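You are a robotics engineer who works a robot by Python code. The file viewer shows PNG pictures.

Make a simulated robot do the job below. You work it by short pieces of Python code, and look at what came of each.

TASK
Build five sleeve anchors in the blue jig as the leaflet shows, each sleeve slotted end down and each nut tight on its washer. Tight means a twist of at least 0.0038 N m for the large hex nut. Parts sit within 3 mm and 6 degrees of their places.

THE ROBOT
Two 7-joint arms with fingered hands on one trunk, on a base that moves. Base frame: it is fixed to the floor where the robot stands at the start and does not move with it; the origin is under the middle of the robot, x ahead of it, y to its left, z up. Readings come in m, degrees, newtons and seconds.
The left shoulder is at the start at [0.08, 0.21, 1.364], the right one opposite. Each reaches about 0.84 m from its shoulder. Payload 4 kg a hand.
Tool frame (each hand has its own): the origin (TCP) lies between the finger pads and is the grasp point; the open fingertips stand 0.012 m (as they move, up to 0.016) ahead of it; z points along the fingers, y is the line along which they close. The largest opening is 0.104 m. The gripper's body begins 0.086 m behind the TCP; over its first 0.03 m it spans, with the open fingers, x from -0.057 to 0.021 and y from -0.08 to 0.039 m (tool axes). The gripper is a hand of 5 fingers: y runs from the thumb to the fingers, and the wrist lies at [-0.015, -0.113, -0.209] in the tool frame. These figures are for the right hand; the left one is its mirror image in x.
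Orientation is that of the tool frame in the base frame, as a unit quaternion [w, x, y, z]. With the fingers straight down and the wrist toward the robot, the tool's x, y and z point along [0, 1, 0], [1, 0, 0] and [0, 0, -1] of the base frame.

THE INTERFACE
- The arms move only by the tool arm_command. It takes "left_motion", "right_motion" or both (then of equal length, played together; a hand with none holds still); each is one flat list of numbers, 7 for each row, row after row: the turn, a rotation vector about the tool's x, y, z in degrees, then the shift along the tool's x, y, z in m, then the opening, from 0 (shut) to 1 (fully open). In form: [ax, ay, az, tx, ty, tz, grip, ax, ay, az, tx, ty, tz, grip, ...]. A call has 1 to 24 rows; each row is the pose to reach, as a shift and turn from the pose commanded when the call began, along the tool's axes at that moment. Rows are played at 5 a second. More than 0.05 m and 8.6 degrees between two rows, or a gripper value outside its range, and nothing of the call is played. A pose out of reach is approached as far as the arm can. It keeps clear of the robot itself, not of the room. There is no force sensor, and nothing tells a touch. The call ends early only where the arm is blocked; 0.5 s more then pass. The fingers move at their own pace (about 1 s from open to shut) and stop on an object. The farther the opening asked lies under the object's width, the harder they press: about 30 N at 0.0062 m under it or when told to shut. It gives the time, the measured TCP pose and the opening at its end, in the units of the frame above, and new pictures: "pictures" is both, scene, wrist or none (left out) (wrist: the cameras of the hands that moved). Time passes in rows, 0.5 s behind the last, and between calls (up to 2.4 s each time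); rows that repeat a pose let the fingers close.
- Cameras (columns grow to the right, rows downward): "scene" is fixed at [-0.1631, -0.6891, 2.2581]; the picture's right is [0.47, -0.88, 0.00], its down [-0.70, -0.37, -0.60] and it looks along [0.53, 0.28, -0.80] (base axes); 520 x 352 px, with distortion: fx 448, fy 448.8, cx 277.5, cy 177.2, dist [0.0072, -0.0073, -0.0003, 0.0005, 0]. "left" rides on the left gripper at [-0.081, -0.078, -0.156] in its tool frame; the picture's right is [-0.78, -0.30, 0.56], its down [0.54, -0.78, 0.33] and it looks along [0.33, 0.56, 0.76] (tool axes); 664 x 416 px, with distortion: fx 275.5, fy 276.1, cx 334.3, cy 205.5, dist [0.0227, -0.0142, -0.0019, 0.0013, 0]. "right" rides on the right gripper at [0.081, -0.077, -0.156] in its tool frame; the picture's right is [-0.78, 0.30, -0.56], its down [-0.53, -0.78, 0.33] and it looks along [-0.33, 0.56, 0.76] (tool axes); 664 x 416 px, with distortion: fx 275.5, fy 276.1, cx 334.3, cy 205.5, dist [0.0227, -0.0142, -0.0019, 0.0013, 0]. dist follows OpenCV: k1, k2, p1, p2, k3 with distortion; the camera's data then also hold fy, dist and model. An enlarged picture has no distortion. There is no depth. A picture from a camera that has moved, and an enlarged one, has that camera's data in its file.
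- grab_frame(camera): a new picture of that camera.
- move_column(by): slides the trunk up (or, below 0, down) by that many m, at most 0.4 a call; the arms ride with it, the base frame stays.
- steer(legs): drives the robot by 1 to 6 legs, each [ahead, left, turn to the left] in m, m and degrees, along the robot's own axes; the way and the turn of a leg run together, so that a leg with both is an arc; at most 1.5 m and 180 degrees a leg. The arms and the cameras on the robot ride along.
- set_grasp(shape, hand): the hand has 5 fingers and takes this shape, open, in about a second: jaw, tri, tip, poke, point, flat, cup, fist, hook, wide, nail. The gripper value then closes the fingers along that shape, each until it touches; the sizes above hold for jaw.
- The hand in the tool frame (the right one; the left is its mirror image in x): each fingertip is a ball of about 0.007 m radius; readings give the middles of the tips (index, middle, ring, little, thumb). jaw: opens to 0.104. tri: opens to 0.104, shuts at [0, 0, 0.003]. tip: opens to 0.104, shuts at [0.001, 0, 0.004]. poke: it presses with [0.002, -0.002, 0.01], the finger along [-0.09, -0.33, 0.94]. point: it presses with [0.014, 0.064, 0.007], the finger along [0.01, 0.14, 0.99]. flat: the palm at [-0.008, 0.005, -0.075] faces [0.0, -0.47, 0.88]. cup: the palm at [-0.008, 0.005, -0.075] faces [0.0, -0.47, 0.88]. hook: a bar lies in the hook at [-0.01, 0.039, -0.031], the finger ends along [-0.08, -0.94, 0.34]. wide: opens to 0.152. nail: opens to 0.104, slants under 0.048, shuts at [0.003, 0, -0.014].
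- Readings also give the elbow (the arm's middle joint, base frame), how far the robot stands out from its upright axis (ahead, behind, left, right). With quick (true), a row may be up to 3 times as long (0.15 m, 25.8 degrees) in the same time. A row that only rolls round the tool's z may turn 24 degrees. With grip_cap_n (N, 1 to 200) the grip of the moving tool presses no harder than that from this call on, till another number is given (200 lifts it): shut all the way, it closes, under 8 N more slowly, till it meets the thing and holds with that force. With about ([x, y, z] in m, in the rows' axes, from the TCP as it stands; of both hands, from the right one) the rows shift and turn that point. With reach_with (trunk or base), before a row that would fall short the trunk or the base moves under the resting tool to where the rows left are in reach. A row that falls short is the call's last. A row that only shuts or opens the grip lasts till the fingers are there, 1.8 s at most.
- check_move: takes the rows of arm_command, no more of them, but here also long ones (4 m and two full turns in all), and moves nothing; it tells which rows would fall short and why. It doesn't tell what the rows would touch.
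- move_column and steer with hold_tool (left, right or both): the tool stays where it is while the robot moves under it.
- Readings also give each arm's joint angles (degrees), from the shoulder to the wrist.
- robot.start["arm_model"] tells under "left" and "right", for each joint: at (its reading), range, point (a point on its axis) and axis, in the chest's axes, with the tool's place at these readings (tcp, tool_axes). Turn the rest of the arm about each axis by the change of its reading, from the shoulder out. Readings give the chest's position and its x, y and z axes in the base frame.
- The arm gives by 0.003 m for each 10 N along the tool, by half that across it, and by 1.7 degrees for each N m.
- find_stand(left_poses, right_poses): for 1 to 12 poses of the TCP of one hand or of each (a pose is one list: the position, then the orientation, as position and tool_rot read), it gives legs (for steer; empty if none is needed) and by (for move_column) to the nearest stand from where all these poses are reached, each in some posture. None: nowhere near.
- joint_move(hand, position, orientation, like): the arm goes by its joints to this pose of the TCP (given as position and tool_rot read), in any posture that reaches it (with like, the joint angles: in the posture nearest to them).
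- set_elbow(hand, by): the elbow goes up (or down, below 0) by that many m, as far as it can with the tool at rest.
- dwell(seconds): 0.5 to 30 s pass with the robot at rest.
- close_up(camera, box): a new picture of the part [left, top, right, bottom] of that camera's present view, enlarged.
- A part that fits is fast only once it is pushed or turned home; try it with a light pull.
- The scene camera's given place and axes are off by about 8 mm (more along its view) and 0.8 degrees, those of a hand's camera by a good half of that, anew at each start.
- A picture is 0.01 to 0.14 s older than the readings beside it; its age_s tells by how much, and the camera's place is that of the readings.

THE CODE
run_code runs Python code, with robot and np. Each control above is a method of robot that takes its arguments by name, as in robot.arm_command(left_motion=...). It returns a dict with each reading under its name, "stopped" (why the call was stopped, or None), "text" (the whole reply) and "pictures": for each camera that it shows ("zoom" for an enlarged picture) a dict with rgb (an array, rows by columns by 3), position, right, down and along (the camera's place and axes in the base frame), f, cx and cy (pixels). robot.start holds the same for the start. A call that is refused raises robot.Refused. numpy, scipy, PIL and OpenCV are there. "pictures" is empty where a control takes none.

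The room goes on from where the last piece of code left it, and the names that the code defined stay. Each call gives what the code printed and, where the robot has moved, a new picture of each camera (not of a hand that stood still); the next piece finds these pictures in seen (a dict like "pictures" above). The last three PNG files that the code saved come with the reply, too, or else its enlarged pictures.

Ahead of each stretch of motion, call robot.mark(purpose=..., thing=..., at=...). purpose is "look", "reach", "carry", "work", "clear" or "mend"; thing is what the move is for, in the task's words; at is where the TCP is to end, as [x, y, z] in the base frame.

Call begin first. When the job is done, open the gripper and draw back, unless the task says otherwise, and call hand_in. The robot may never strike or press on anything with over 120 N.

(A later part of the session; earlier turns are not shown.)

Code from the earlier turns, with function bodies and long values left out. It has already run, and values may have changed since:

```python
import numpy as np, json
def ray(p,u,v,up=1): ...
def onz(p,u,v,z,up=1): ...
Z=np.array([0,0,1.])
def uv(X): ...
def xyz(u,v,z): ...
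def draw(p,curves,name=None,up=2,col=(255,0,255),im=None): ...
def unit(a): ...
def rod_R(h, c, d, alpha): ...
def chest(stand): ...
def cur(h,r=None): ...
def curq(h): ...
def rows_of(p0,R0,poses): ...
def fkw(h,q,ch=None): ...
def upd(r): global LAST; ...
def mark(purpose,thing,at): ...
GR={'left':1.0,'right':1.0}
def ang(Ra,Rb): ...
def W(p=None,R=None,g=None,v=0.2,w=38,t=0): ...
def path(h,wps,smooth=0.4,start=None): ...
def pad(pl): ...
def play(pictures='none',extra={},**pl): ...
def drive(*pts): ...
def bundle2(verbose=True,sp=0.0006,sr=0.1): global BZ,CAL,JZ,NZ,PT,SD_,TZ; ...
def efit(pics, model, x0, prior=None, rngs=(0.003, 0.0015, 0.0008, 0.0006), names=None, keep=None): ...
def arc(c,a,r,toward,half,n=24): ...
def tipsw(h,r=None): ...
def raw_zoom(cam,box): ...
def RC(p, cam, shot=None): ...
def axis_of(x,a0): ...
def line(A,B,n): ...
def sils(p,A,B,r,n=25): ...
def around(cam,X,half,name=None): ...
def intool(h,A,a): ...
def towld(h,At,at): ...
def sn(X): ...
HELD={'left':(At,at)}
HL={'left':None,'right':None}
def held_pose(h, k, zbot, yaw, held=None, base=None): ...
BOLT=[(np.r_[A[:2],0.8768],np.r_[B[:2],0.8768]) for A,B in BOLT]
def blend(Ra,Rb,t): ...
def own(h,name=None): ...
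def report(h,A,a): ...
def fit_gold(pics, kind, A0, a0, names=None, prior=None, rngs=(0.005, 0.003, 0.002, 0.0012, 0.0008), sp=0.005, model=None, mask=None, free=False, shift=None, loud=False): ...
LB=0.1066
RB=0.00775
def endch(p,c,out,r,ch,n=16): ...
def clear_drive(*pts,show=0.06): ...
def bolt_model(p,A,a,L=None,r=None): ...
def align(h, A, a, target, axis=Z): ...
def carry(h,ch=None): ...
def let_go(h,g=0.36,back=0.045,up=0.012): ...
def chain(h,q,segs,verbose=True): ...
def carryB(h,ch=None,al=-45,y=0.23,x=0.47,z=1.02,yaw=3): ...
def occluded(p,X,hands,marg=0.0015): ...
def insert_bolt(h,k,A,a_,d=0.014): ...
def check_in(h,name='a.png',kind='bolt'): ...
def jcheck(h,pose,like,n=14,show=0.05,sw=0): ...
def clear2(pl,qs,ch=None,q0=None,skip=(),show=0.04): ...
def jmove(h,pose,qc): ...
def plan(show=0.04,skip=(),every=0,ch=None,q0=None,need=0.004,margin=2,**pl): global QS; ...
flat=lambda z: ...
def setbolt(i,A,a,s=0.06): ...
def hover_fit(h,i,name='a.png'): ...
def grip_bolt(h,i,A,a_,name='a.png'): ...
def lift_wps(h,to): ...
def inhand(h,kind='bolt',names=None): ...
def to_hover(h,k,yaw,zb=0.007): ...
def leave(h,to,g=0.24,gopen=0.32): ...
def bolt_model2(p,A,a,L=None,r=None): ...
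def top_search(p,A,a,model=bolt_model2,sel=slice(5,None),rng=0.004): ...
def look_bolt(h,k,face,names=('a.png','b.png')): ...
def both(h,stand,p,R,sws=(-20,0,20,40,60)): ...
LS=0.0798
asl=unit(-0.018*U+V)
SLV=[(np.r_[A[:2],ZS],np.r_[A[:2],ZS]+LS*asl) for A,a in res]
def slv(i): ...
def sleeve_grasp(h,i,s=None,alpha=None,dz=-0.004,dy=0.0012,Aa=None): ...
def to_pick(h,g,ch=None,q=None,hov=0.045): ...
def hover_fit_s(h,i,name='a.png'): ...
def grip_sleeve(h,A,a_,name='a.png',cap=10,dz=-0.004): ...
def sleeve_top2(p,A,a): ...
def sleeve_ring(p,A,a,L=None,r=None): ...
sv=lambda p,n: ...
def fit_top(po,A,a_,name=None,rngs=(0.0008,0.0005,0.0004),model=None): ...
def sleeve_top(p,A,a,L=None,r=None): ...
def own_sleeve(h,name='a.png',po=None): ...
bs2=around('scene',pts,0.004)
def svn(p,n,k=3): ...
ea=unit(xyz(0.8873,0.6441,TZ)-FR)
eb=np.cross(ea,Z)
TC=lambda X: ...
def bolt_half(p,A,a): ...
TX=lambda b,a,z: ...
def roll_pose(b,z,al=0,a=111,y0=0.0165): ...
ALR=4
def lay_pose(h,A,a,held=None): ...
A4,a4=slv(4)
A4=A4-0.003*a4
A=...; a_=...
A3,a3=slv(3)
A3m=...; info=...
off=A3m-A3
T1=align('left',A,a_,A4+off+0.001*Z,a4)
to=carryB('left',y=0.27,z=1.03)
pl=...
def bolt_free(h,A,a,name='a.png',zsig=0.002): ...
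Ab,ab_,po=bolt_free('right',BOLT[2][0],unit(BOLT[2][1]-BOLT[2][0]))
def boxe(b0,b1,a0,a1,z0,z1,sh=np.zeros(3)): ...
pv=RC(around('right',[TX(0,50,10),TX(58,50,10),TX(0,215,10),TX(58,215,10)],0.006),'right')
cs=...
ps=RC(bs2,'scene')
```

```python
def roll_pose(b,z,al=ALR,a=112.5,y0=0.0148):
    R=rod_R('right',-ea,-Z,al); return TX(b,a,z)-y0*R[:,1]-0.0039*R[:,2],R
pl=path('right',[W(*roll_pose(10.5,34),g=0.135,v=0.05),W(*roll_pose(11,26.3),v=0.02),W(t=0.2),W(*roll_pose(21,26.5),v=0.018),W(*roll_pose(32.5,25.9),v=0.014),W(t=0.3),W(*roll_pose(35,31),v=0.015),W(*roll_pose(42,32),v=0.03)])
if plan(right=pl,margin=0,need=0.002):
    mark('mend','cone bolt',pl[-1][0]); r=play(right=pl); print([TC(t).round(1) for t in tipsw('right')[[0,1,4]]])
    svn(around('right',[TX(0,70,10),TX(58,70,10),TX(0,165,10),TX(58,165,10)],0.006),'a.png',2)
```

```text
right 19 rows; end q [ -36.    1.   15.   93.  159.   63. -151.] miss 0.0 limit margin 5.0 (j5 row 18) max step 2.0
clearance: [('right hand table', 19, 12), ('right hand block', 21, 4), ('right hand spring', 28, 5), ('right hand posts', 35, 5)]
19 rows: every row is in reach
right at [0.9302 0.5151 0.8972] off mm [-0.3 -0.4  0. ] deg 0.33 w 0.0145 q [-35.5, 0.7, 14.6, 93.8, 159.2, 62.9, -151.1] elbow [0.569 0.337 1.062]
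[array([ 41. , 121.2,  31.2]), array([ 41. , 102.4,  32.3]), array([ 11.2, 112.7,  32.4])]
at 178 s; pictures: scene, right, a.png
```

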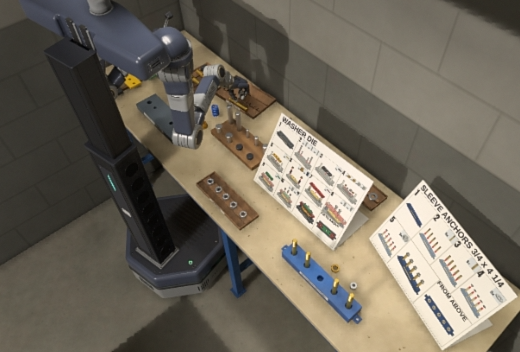

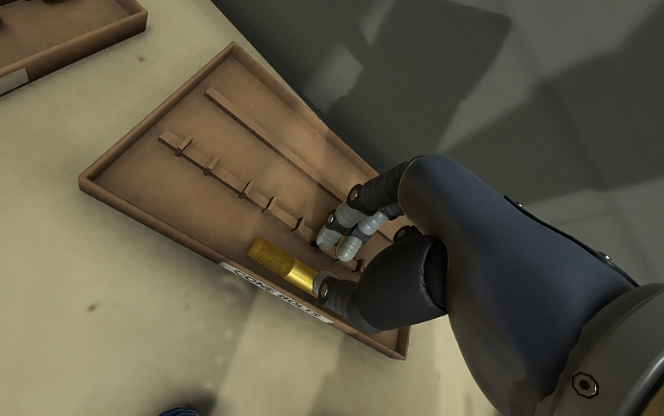

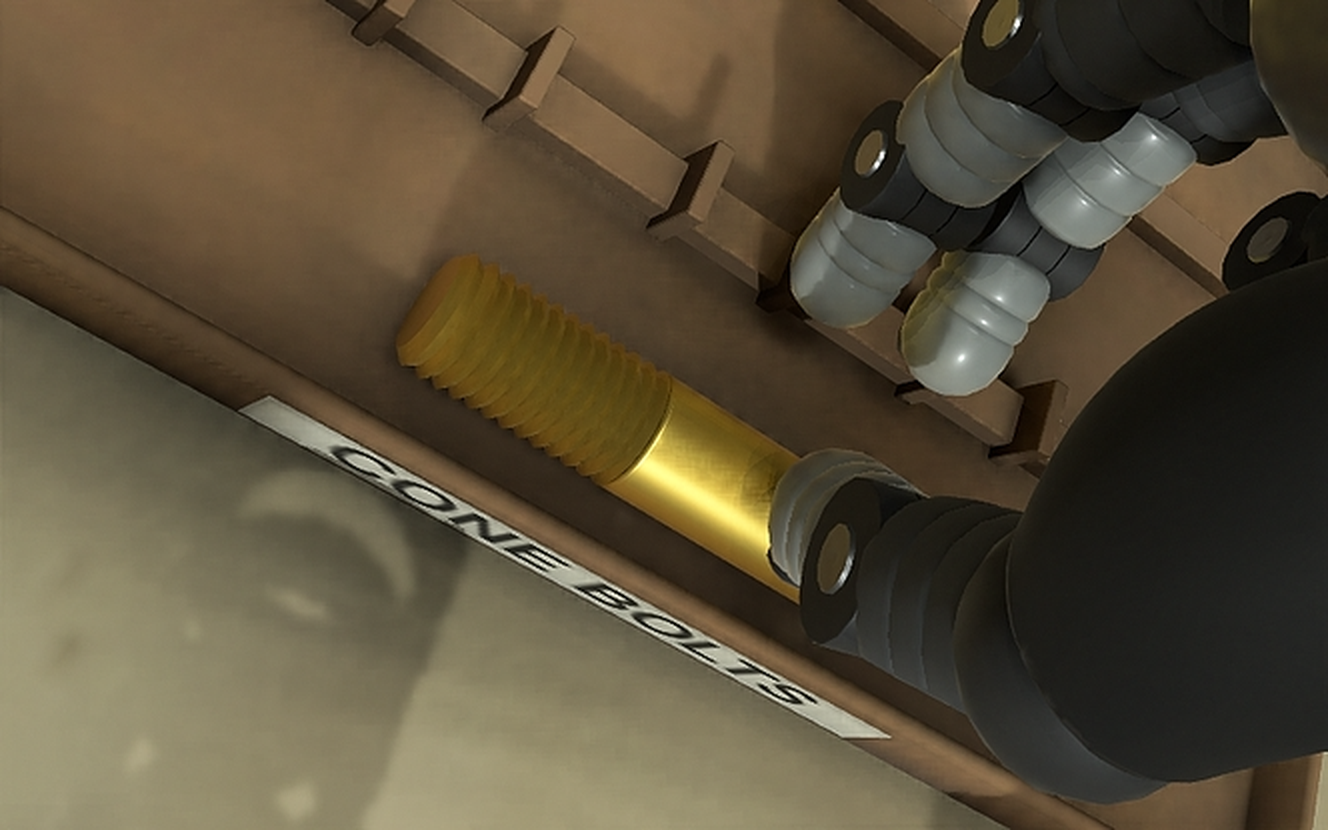

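```python
pv=RC(around('right',[TX(0,70,10),TX(58,70,10),TX(0,165,10),TX(58,165,10)],0.006),'right')
print('stop feet',[TC(onz(pv,*px,TZ+0.0045,2)).round(1) for px in ((487,121),(648,230),(757,304),(990,455))])
print('stop tops',[TC(onz(pv,*px,TZ+0.0155,2)).round(1) for px in ((521,95),(686,210),(557,27),(721,141))])
print('rim foot',[TC(onz(pv,*px,TZ+0.001,2)).round(1) for px in ((238,412),(847,740))],'rim inner top',[TC(onz(pv,*px,TZ+0.0155,2)).round(1) for px in ((300,378),(700,607))])
A0=TX(25,52.5,14.7); a0=unit(TX(25,159,13.1)-A0)
def mod(x,p,k):
    a2=axis_of(x[3:5]*10,a0); A2=A0+x[:3]+0.07*(a0-a2)
    return sils(p,A2+0.056*a2,A2+0.075*a2,RB,24)+[arc(A2+0.0768*a2,a2,RB,p['position']-A2-0.0768*a2,70,24),arc(A2+LB*a2,a2,0.0064,p['position']-A2-LB*a2,170,40)]
best=None
for db in (-2,0,2):
    x,info,sd=efit([pv],mod,np.r_[db*eb/1000,0,0],prior=lambda x:np.r_[x/0.004,x[2]/0.0007,(axis_of(x[3:5]*10,a0)[2]+0.015)/0.001],rngs=(0.002,0.001,0.0005,0.0003))
    n=int(info[0].split('/')[0])
    if best is None or n>best[0]: best=(n,x)
x,info,sd=efit([pv],mod,best[1],prior=lambda x:np.r_[x/0.004,x[2]/0.0007,(axis_of(x[3:5]*10,a0)[2]+0.015)/0.001],rngs=(0.0004,0.0003),names=['a.png'])
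ab_=axis_of(x[3:5]*10,a0); Ab=A0+x[:3]+0.07*(a0-ab_); print(info,TC(Ab).round(1),TC(Ab+0.06*ab_).round(1),TC(Ab+LB*ab_).round(1))
```

```text
stop feet [array([ 48.7, 163.2,   4.5]), array([ 48.5, 136.6,   4.5]), array([ 48.3, 117. ,   4.5]), array([48.9, 70.4,  4.5])]
stop tops [array([ 48.6, 163.6,  15.5]), array([ 48.3, 137.1,  15.5]), array([ 59.7, 163.9,  15.5]), array([ 60.1, 136.7,  15.5])]
rim foot [array([  2.6, 170.6,   1. ]), array([ 2.7, 77.6,  1. ])] rim inner top [array([  5. , 169.6,  15.5]), array([  4.5, 114. ,  15.5])]
['31/112'] [27.5 50.9  9.4] [ 25.5 110.9   8.5] [ 24.  157.5   7.8]
at 178 s; pictures: a.png
```

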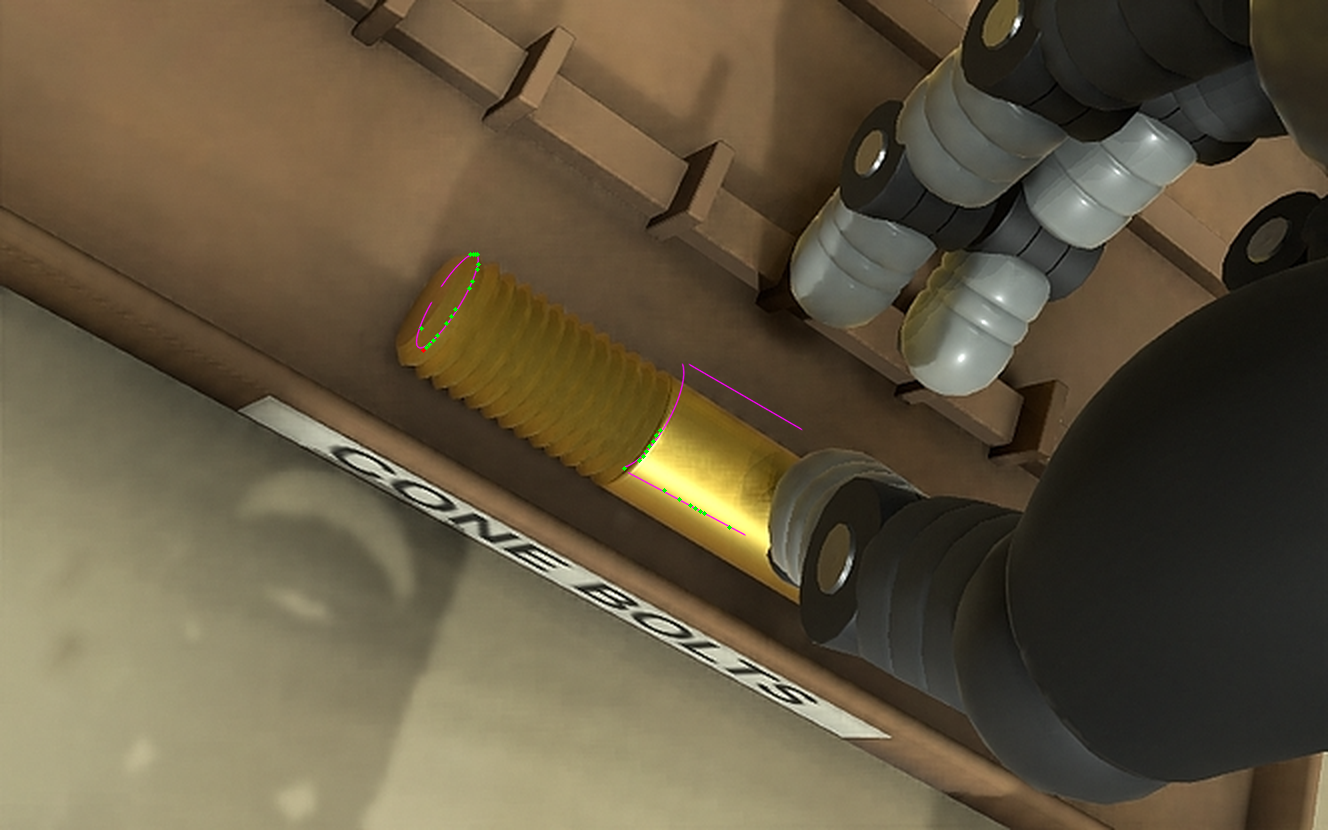

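```python
def axis_from_sil(p,up_pts,lo_pts,r,k=2):
    o=p['position']; N=[]
    for pts in (up_pts,lo_pts):
        d=[ray(p,*q,k)[1] for q in pts]; N.append(unit(np.cross(*d)))
    mid=unit(sum(ray(p,*q,k)[1] for q in up_pts+lo_pts)); N=[n*np.sign(n@mid) for n in N]
    return o,N
o,N=axis_from_sil(pv,[(672,377),(795,456)],[(607,486),(797,601)],RB)
for a in (110,130):
    M=np.array([N[0],N[1],ea]); X=np.linalg.solve(M,[N[0]@o+0.0078,N[1]@o+0.0078,ea@TX(0,a,0)]); print('free depth',TC(X).round(1))
    M=np.array([N[0]-N[1],Z,ea]); X=np.linalg.solve(M,[(N[0]-N[1])@o,TZ+0.0138,ea@TX(0,a,0)]); print('z fixed',TC(X).round(1))
print('face',TC(onz(pv,430,304,TZ+0.0131,2)).round(1))
```

```text
free depth [ 21.5 110.    9.5]
z fixed [ 19.8 110.   13.8]
free depth [ 22.3 130.    8.1]
z fixed [ 20.1 130.   13.8]
face [ 20.4 160.4  13.1]
at 178 s; pictures: none, as the robot has not moved
```

```python
pl=path('right',[W(*roll_pose(38.3,22.5),v=0.025),W(*roll_pose(41.3,19.8),v=0.008),W(*roll_pose(42.6,16),v=0.008),W(*roll_pose(42.6,10.4),v=0.012),W(t=0.2)])
if plan(right=pl,margin=0,need=0.001):
    mark('mend','cone bolt',pl[-1][0]); r=play(right=pl); print(r['stopped'],[TC(t).round(1) for t in tipsw('right')[[0,1,4]]])
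    pv=RC(around('right',[TX(0,70,10),TX(58,70,10),TX(0,165,10),TX(58,165,10)],0.006),'right'); A0=TX(27,53,12.9); draw(pv,bolt_model(pv,A0,unit(TX(27,159.6,11.3)-A0)),'a.png')
```

```text
right 13 rows; end q [ -35.    1.   15.   90.  158.   59. -149.] miss 0.0 limit margin 5.0 (j5 row 0) max step 1.0
clearance: [('right hand table', 4, 12), ('right hand posts', 35, 12), ('right hand block', 37, 3)]
13 rows: every row is in reach
right at [0.9313 0.5168 0.8851] off mm [0.2 1.3 9.5] deg 0.19 w 0.0145 q [-35.4, 1.1, 14.4, 90.8, 158.4, 60.9, -149.5] elbow [0.571 0.339 1.067]
None [array([ 42.3, 122.7,  19.1]), array([ 42.2, 104. ,  20.2]), array([ 13.2, 112.4,  20.8])]
at 181 s; pictures: scene, right, a.png
```

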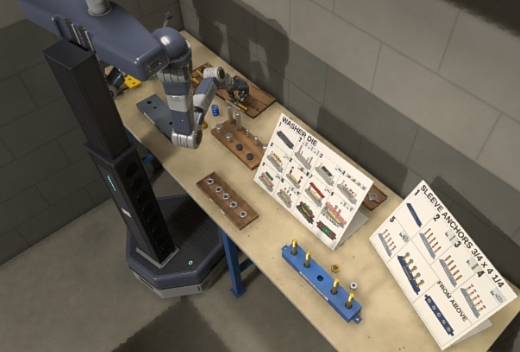

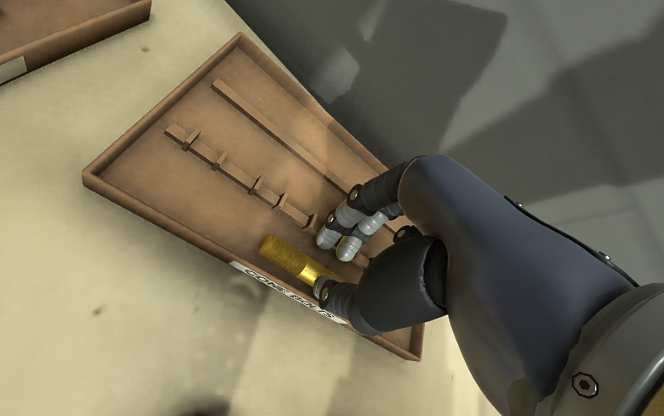

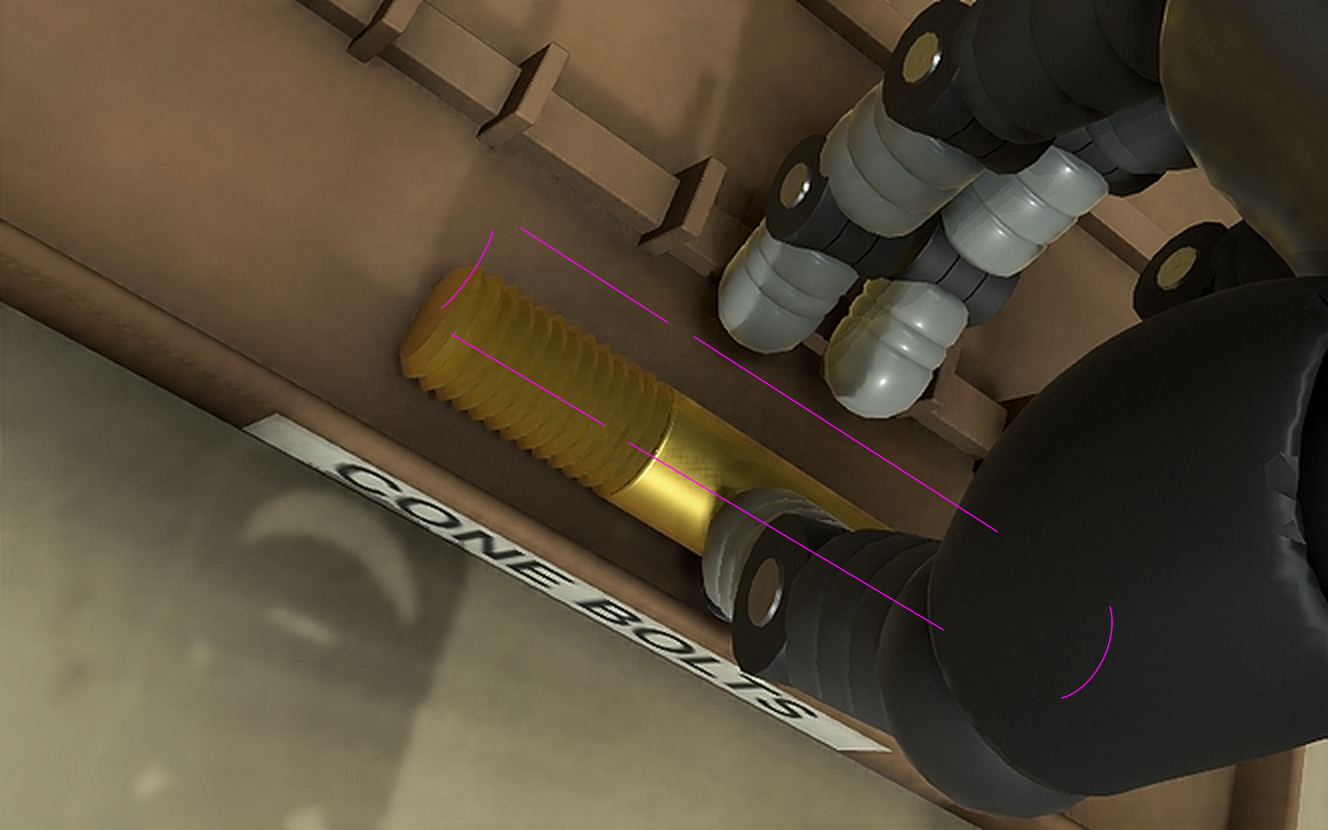

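```python
def bolt_by_hand(pv,up,lo,zf=0.0126):
    o,N=axis_from_sil(pv,up,lo,RB)
    for a in (110,130):
        M=np.array([N[0],N[1],ea]); X=np.linalg.solve(M,[N[0]@o+0.0078,N[1]@o+0.0078,ea@TX(0,a,0)])
        M=np.array([N[0]-N[1],Z,ea]); X2=np.linalg.solve(M,[(N[0]-N[1])@o,TZ+zf,ea@TX(0,a,0)]); print('free depth',TC(X).round(1),'z fixed',TC(X2).round(1))
bolt_by_hand(pv,[(677,390),(893,531)],[(612,497),(703,555)])
for zf in (0.0025,0.004): print('stop feet',[TC(onz(pv,*px,TZ+zf,2)).round(1) for px in ((348,49),(478,135),(639,243))])
print('rim foot',[TC(onz(pv,*px,TZ,2)).round(1) for px in ((243,429),(842,751))],'rim inner top',[TC(onz(pv,*px,TZ+0.0145,2)).round(1) for px in ((300,393),(700,618))])
```

```text
free depth [ 19.5 110.   11.1] z fixed [ 18.8 110.   12.6]
free depth [ 22.1 130.    6.1] z fixed [ 19.3 130.   12.6]
stop feet [array([ 47.6, 182.6,   2.5]), array([ 47.7, 162.8,   2.5]), array([ 47.8, 135.7,   2.5])]
stop feet [array([ 46.7, 182.8,   4. ]), array([ 46.9, 163.2,   4. ]), array([ 47. , 136.4,   4. ])]
rim foot [array([  1.2, 169.9,   0. ]), array([ 1.3, 76.9,  0. ])] rim inner top [array([  3.3, 169.7,  14.5]), array([  3.1, 113.8,  14.5])]
at 181 s; pictures: none, as the robot has not moved
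```

```python
CMD={'right':pl[-1][:2]}
def play(pictures='none',extra={},org=None,quiet=False,**pl):
    pl,n=pad(pl); org={h:(org or {}).get(h) or cur(h) for h in pl}; nc=int(np.ceil(n/24)); cuts=np.linspace(0,n,nc+1).round().astype(int)
    for a,b in zip(cuts[:-1],cuts[1:]):
        r=upd(robot.arm_command(pictures=pictures if b==n else 'none',**extra,**{h+'_motion':rows_of(*org[h],v[a:b]) for h,v in pl.items()}))
        for h,v in pl.items(): org[h]=v[b-1][:2]; GR[h]=v[b-1][2]; CMD[h]=org[h]
        if r.get('stopped'): print('STOPPED',r['stopped']); break
    for h,v in pl.items():
        p,R=cur(h)
        if not quiet: print(h,'at',uv(p),'off mm',(uv(p-v[-1][0])*1000).round(1),'deg',round(ang(R,v[-1][1]),2),'w',r[h+'_grip_width'],'q',r[h+'_joint angles'],'elbow',uv(r[h+'_elbow']).round(3))
    return r
pl=path('right',[W(*roll_pose(42.8,19.2),v=0.025),W(*roll_pose(48.5,20.8),v=0.012),W(*roll_pose(54.6,21.5),v=0.01),W(t=0.3),W(*roll_pose(54.6,29.5),v=0.02),W(*roll_pose(40.5,29.5),v=0.035)],start=(*CMD['right'],GR['right']))
mark('mend','cone bolt',pl[-1][0]); r=play(right=pl,org=CMD); print([TC(t).round(1) for t in tipsw('right')[[0,1,4]]])
pv=RC(around('right',[TX(0,70,10),TX(58,70,10),TX(0,165,10),TX(58,165,10)],0.006),'right'); A0=TX(26,53,13.5); draw(pv,bolt_model(pv,A0,unit(TX(26,159.6,11.9)-A0))+boxe(1.3,4,2,240,0,14.5),'a.png')
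```

```text
right at [0.9306 0.5172 0.8948] off mm [1.6 1.9 0.1] deg 0.19 w 0.014 q [-35.3, 0.6, 13.9, 93.4, 158.5, 62.8, -149.9] elbow [0.568 0.334 1.061]
[array([ 41.7, 123.1,  28.8]), array([ 41.6, 104.3,  29.9]), array([ 12.2, 114.8,  30.4])]
at 184 s; pictures: scene, right, a.png
```

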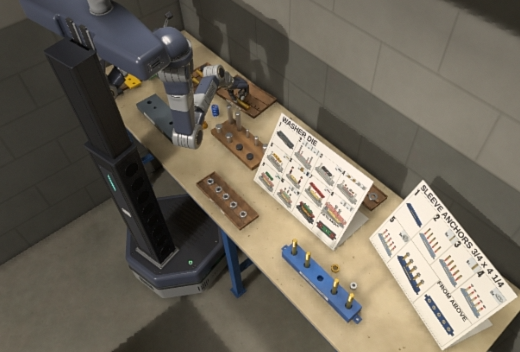

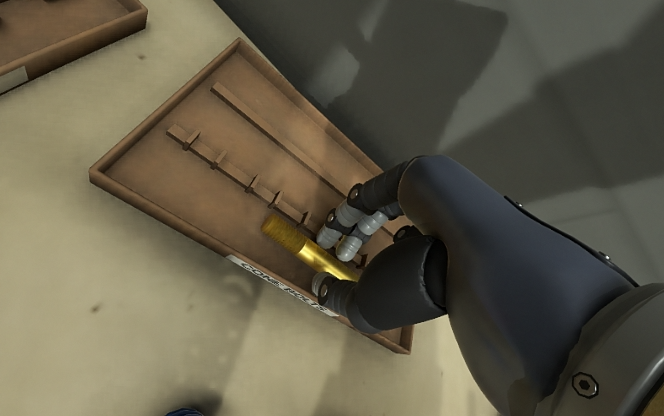

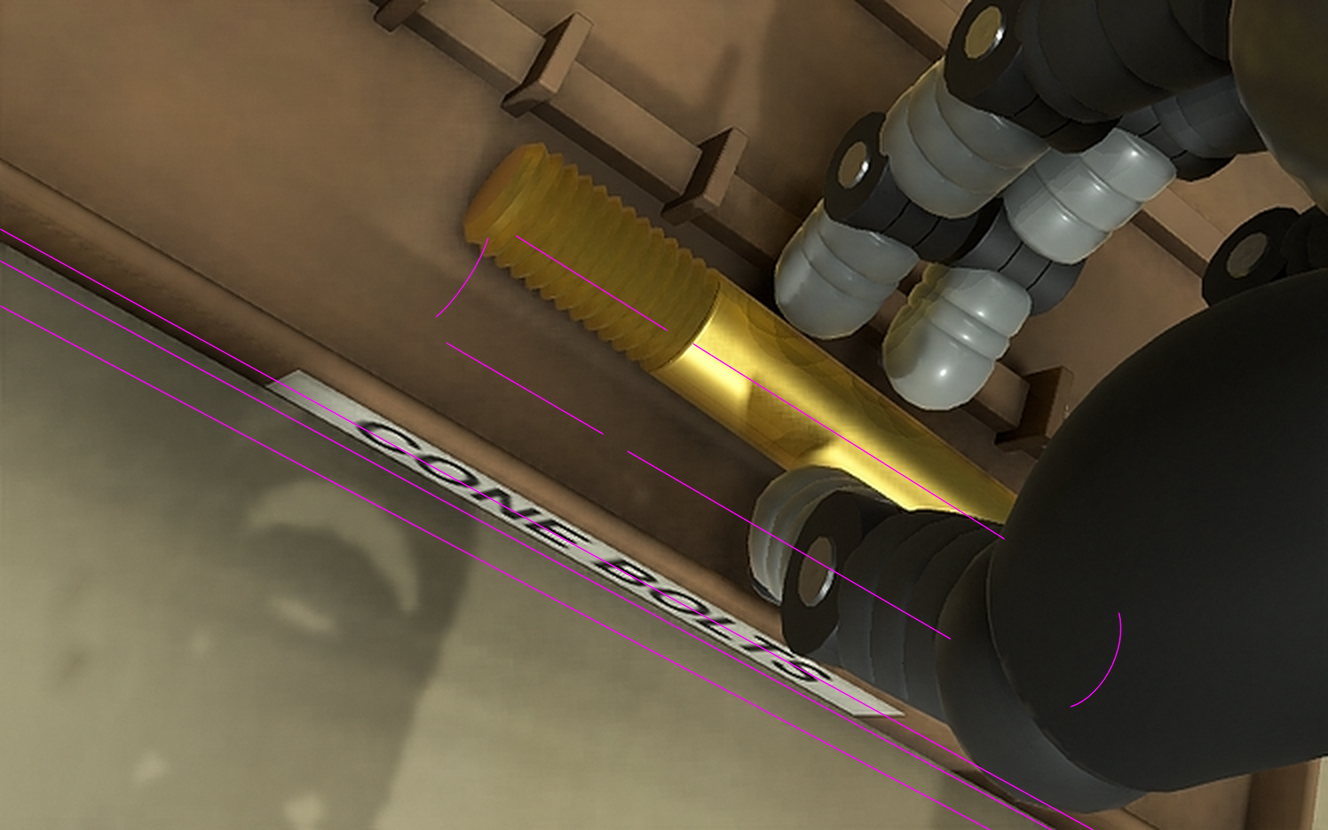

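```python
bolt_by_hand(pv,[(720,273),(1015,494)],[(652,370),(785,467)])
print('stop feet',[TC(onz(pv,*px,TZ+0.004,2)).round(1) for px in ((375,21),(502,104),(663,214),(997,440))])
print('rim foot',[TC(onz(pv,*px,TZ,2)).round(1) for px in ((265,386),(857,716))],'rim inner top',[TC(onz(pv,*px,TZ+0.0145,2)).round(1) for px in ((300,338),(700,566))])
print('face',TC(onz(pv,500,189,TZ+0.012,2)).round(1))
```

```text
free depth [ 36.3 110.   10.6] z fixed [ 35.3 110.   12.6]
free depth [ 39.5 130.    7. ] z fixed [ 36.6 130.   12.6]
stop feet [array([ 52.5, 181.8,   4. ]), array([ 52.8, 162.5,   4. ]), array([ 52.6, 135.4,   4. ]), array([52.4, 69.2,  4. ])]
rim foot [array([  7.2, 169.9,   0. ]), array([ 6.4, 76.9,  0. ])] rim inner top [array([  9.2, 172.1,  14.5]), array([  9. , 116.1,  14.5])]
face [ 38.3 159.6  12. ]
at 184 s; pictures: none, as the robot has not moved
```

```python
ab2=unit(TX(38.3,159.6,0)-TX(35.3,110,0))
def roll_pose(b,z,al=ALR,a=115,y0=0.0148):
    R=rod_R('right',-ab2,-Z,al); return TX(b,a,z)-y0*R[:,1]-0.0039*R[:,2],R
pl=path('right',[W(*roll_pose(50,27),v=0.03),W(*roll_pose(49.8,16),v=0.02),W(*roll_pose(47.6,13.6),v=0.008),W(*roll_pose(46.3,10.2),v=0.008),W(t=0.2)])
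if plan(right=pl,margin=0,need=0.001):
    mark('mend','cone bolt',pl[-1][0]); r=play(right=pl); print(r['stopped'],[TC(t).round(1) for t in tipsw('right')[[0,1,4]]])
    pv=RC(around('right',[TX(6,70,10),TX(58,70,10),TX(6,165,10),TX(58,165,10)],0.006),'right'); svn(pv,'a.png',2)
```

```text
right 12 rows; end q [ -35.    2.   14.   88.  156.   61. -145.] miss 0.0 limit margin 6.0 (j5 row 0) max step 2.0
clearance: [('right hand table', 3, 11)]
12 rows: every row is in reach
right at [0.9351 0.5196 0.8762] off mm [0.7 0.2 0.8] deg 0.35 w 0.0125 q [-35.4, 1.5, 13.5, 89.0, 155.9, 60.7, -144.5] elbow [0.571 0.341 1.062]
None [array([ 46.9, 124.2,  10.3]), array([ 45.7, 105.5,  11.3]), array([ 18.9, 117.2,  12.2])]
at 187 s; pictures: scene, right, a.png
```

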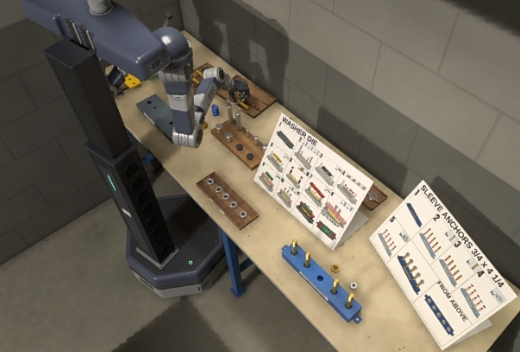

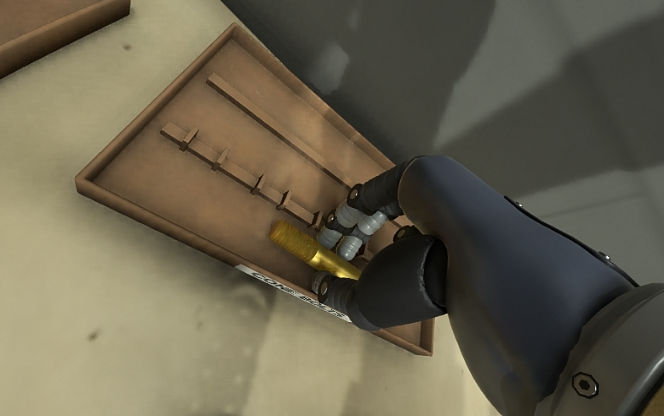

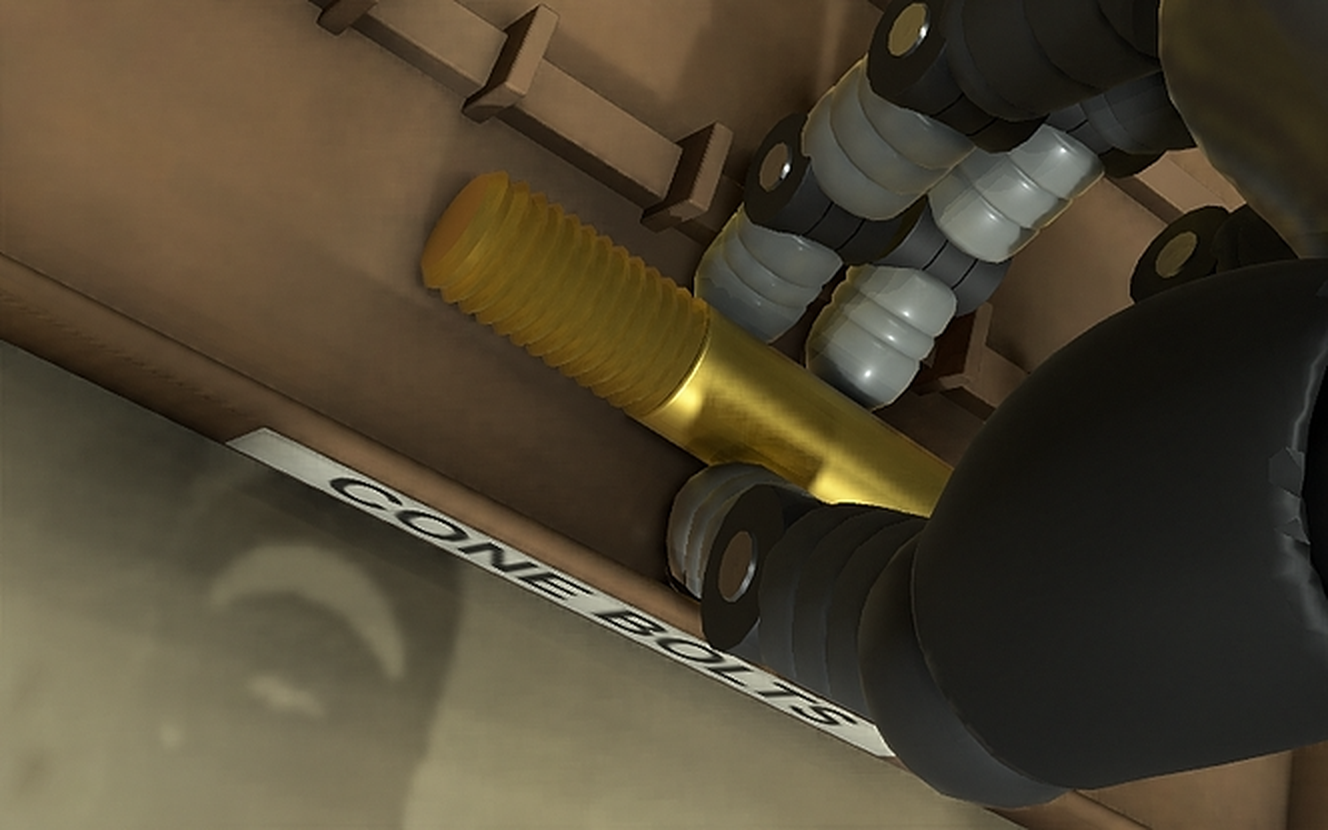

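```python
p,R=CMD['right']
r=play(right=[(p,R,0.0)],org=CMD,extra=dict(grip_cap_n=10)); print(r['right_fingertips'])
A0=TX(29.5,53,13.3); HELD['right']=intool('right',A0,unit(TX(35.5,159.6,11.7)-A0))
def bolt_top(p,A,a,L=None,r=None):
    v=p['position']-A-0.09*a; s=sils(p,A+0.036*a,A+0.075*a,RB,30)
    if 'hand' in p:
        T=tipsw(p['hand'])[4]; k=int(np.linalg.norm(s[0]-T,axis=1).min()>np.linalg.norm(s[1]-T,axis=1).min()); s[k]=line(s[k][20],s[k][-1],12)
    return s+sils(p,A+0.080*a,A+0.103*a,RB-0.0003,14)+[arc(A+0.0768*a,a,RB,v,70,24),arc(A+LB*a,a,0.0064,v,170,40)]
def own_bolt(h,name='a.png',po=None,span=0.002):
    po=po or own(h); po['hand']=h; A0,a0=towld(h,*HELD[h]); best=None; e1=unit(np.cross(a0,po['along']))
    for d0 in (-span,0,span):
        for d1 in (-0.04,0,0.04):
          for ds in (-0.002,0,0.002):
            a1=unit(a0+d1*e1); A1=A0+0.06*(a0-a1)+d0*e1+ds*a0
            A,a_,info=fit_top(po,A1,a1,rngs=(0.0012,0.0005),model=bolt_top); n=int(info[0].split('/')[0])
            if best is None or n>best[0]: best=(n,A,a_)
    A,a_,info=fit_top(po,*best[1:],name=name,rngs=(0.0005,0.0003),model=bolt_top); print(info); HELD[h]=report(h,A,a_); HL[h]=(*HELD[h],LB,0.009); return A,a_
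A,a_=own_bolt('right','b.png')
mark('carry','cone bolt',held_pose('right',2,JZ-0.014,3)[0])
r=play(right=path('right',[W(p+0.012*Z,v=0.03),W(p+0.03*Z,v=0.06)],start=(p,R,0.0)),org=CMD); print(r['right_fingertips'])
A,a_=own_bolt('right','a.png')
```

```text
right at [0.9349 0.5198 0.876 ] off mm [0.5 0.5 0.6] deg 0.44 w 0.0123 q [-35.4, 1.5, 13.5, 88.9, 155.9, 60.6, -144.5] elbow [0.571 0.341 1.062]
[[0.0093, 0.013, 0.004], [-0.0074, 0.0125, 0.0042], [-0.0253, -0.007, -0.0571], [-0.0353, -0.007, -0.063], [-0.0003, -0.0137, 0.0026]]
['74/134']
right end [-61.6   0.5   3.9] dir [ 0.998  0.002 -0.066] at x=0 [ 0.   0.6 -0.2] tip dist [13.3, 12.5, 14.5]
right at [0.9332 0.5185 0.9063] off mm [-1.2 -0.8  0.9] deg 0.37 w 0.0113 q [-35.2, 2.2, 13.3, 93.9, 156.9, 65.9, -146.9] elbow [0.572 0.342 1.064]
[[0.0093, 0.013, 0.004], [-0.0074, 0.0125, 0.0042], [-0.0255, -0.0043, -0.0662], [-0.037, -0.0058, -0.0701], [-0.0003, -0.0118, 0.0032]]
['94/134']
right end [-59.4   0.5   5.7] dir [ 0.998  0.014 -0.065] at x=0 [0.  1.3 1.8] tip dist [11.9, 11.5, 13.2]
at 189 s; pictures: scene, right, b.png, a.png
```

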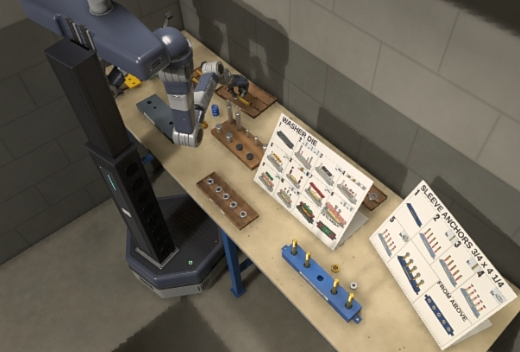

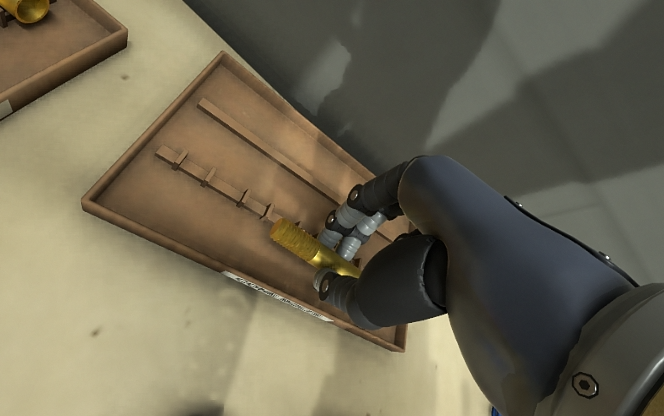

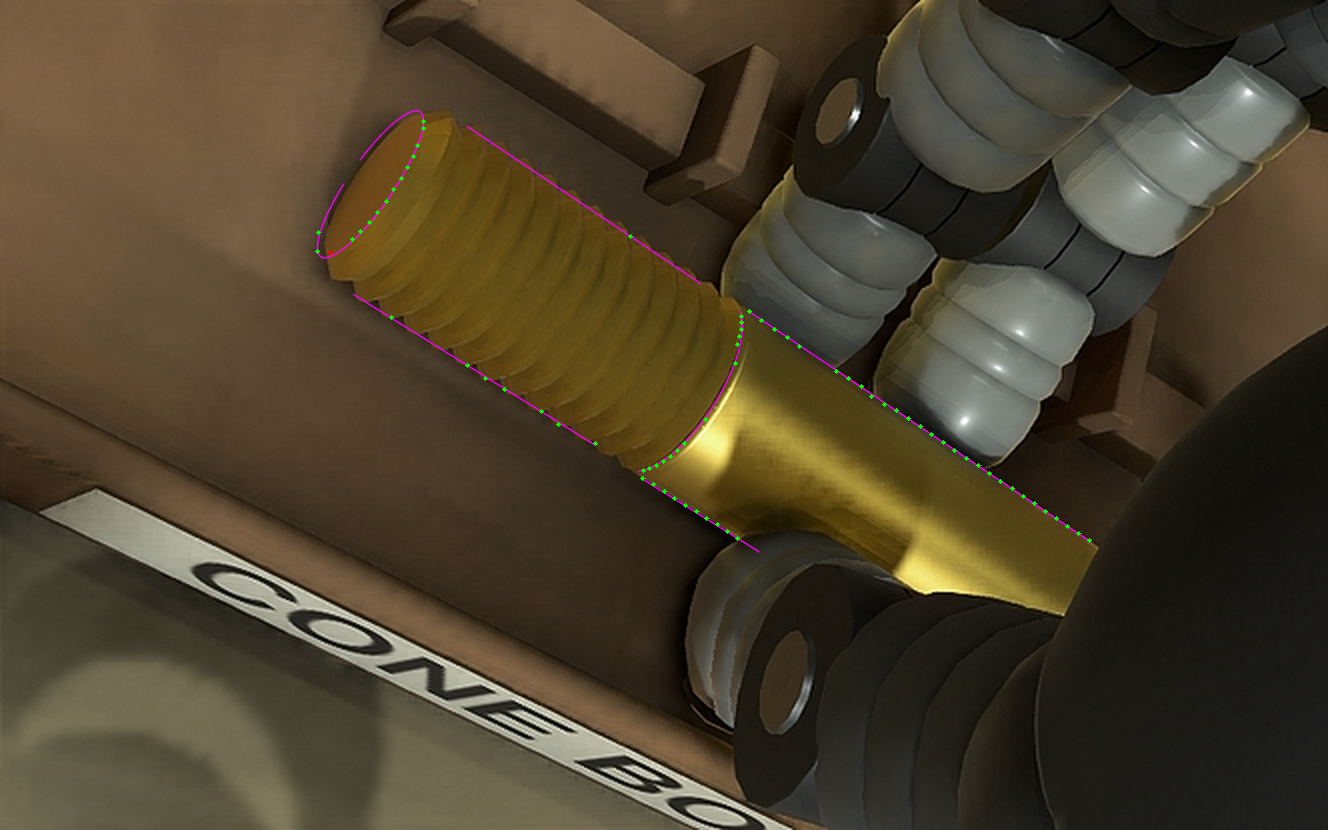

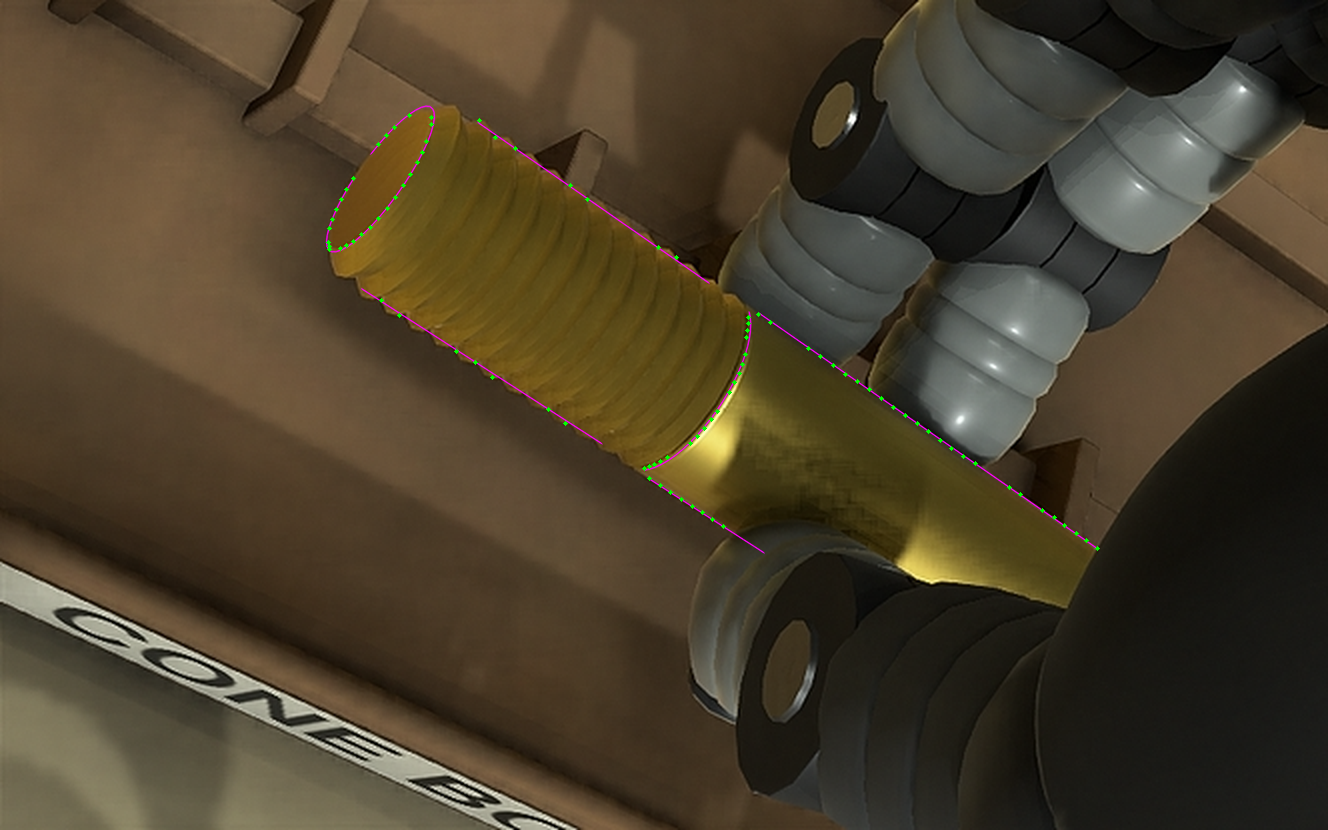

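```python
to=carryB('right',y=0.29,z=1.055); p,R=cur('right')
pl=path('right',[W(p+0.075*Z+0.1*(to[0]-p)*[1,1,0],blend(R,to[1],0.12),v=0.15),W(*to,w=38)])
ok=plan(right=pl,margin=0); qR=QS['right'][-1]
SLV[4]=(SLV[4][0]+0.003*asl,SLV[4][1]+0.003*asl)
ALS=7; SSL=0.045
g=sleeve_grasp('left',4,s=0.047,dz=-0.0015)
for st in ((0.47,0.70,0),(0.47,0.735,0),(0.46,0.735,12)):
    ch=chest((*st,1.364)); print(st)
    pl2=path('left',to_pick('left',g,ch,curq('left'))+[W(*g,v=0.05)],start=(*fkw('left',curq('left'),ch),0.24))
    plan(left=pl2,ch=ch,q0={'right':qR},margin=0)
```

```text
right 16 rows; end q [-28.  -2.  18. 113. 134.  80. -66.] miss 0.0 limit margin 7.0 (j5 row 0) max step 7.0
clearance: []
16 rows: every row is in reach
(0.47, 0.7, 0)
left 19 rows; end q [ -30.   11.    2.   80.  155.   62. -147.] miss 0.0 limit margin 8.0 (j5 row 13) max step 8.0
clearance: [('left hand table', 9, 18)]
(0.47, 0.735, 0)
left 20 rows; end q [ -32.   14.   -1.   76.  153.   64. -142.] miss 0.0 limit margin 10.0 (j5 row 14) max step 7.0
clearance: [('left hand table', 9, 19)]
(0.46, 0.735, 12)
left 21 rows; end q [ -37.   25.   -8.   63.  155.   61. -141.] miss 0.0 limit margin 7.0 (j5 row 15) max step 7.0
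clearance: [('left hand table', 9, 20), ('L wrist R wrist', 12, 14), ('left hand lwall', 26, 0), ('L fore R wrist', 30, 14), ('L wrist R fore', 34, 14)]
at 189 s; pictures: scene
```

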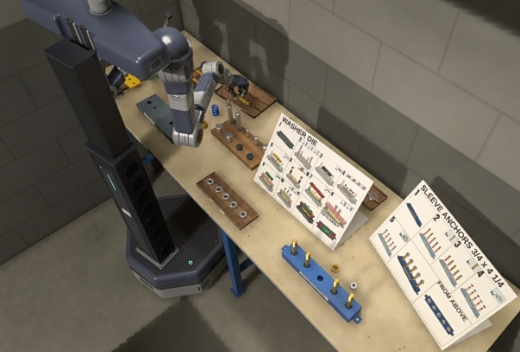

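```python
r=play(right=pl); print(r['right_fingertips'])
mark('reach','sleeve',g[0])
if r['right_grip_width']>0.006 and clear_drive((0.47,0.72,0))>0.02:
    r=drive((0.47,0.72,0))
    pl=path('left',to_pick('left',g))
    if plan(left=pl,margin=0):
        r=play(left=pl); A,a_=hover_fit_s('left',4)
    own_bolt('right','b.png',span=0.001)
```

```text
right at [0.9837 0.3525 1.054 ] off mm [ 1.4  0.4 -1. ] deg 0.43 w 0.0109 q [-26.5, -1.7, 15.9, 112.9, 133.4, 80.2, -65.8] elbow [0.56  0.334 1.067]
[[0.0093, 0.013, 0.004], [-0.0091, 0.0117, 0.0044], [-0.0255, -0.0043, -0.0662], [-0.0375, -0.0064, -0.0711], [0.0012, -0.0132, 0.003]]
drive clearance: []
stand (array([0.4715, 0.7188, 1.3634]), np.float64(-0.009140709001252625), [0.6837, 0.5173, -19.6])
left 15 rows; end q [ -31.   14.    0.   86.  155.   71. -148.] miss 0.0 limit margin 9.0 (j5 row 14) max step 8.0
clearance: []
15 rows: every row is in reach
left at [0.9575 0.7632 0.927 ] off mm [-0.  -1.4  0.2] deg 0.2 w 0.0238 q [-30.5, 13.6, -1.1, 85.7, 154.7, 71.3, -147.6] elbow [0.593 0.905 1.068]
own camera sees it off by [ 3.5 -0.2  0. ] ['30/70']
['93/134']
right end [-60.5  -1.8   9.5] dir [ 0.991  0.027 -0.13 ] at x=0 [ 0.  -0.1  1.6] tip dist [13.3, 12.8, 13.7]
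at 198 s; pictures: scene, right, left, a.png, b.png
```

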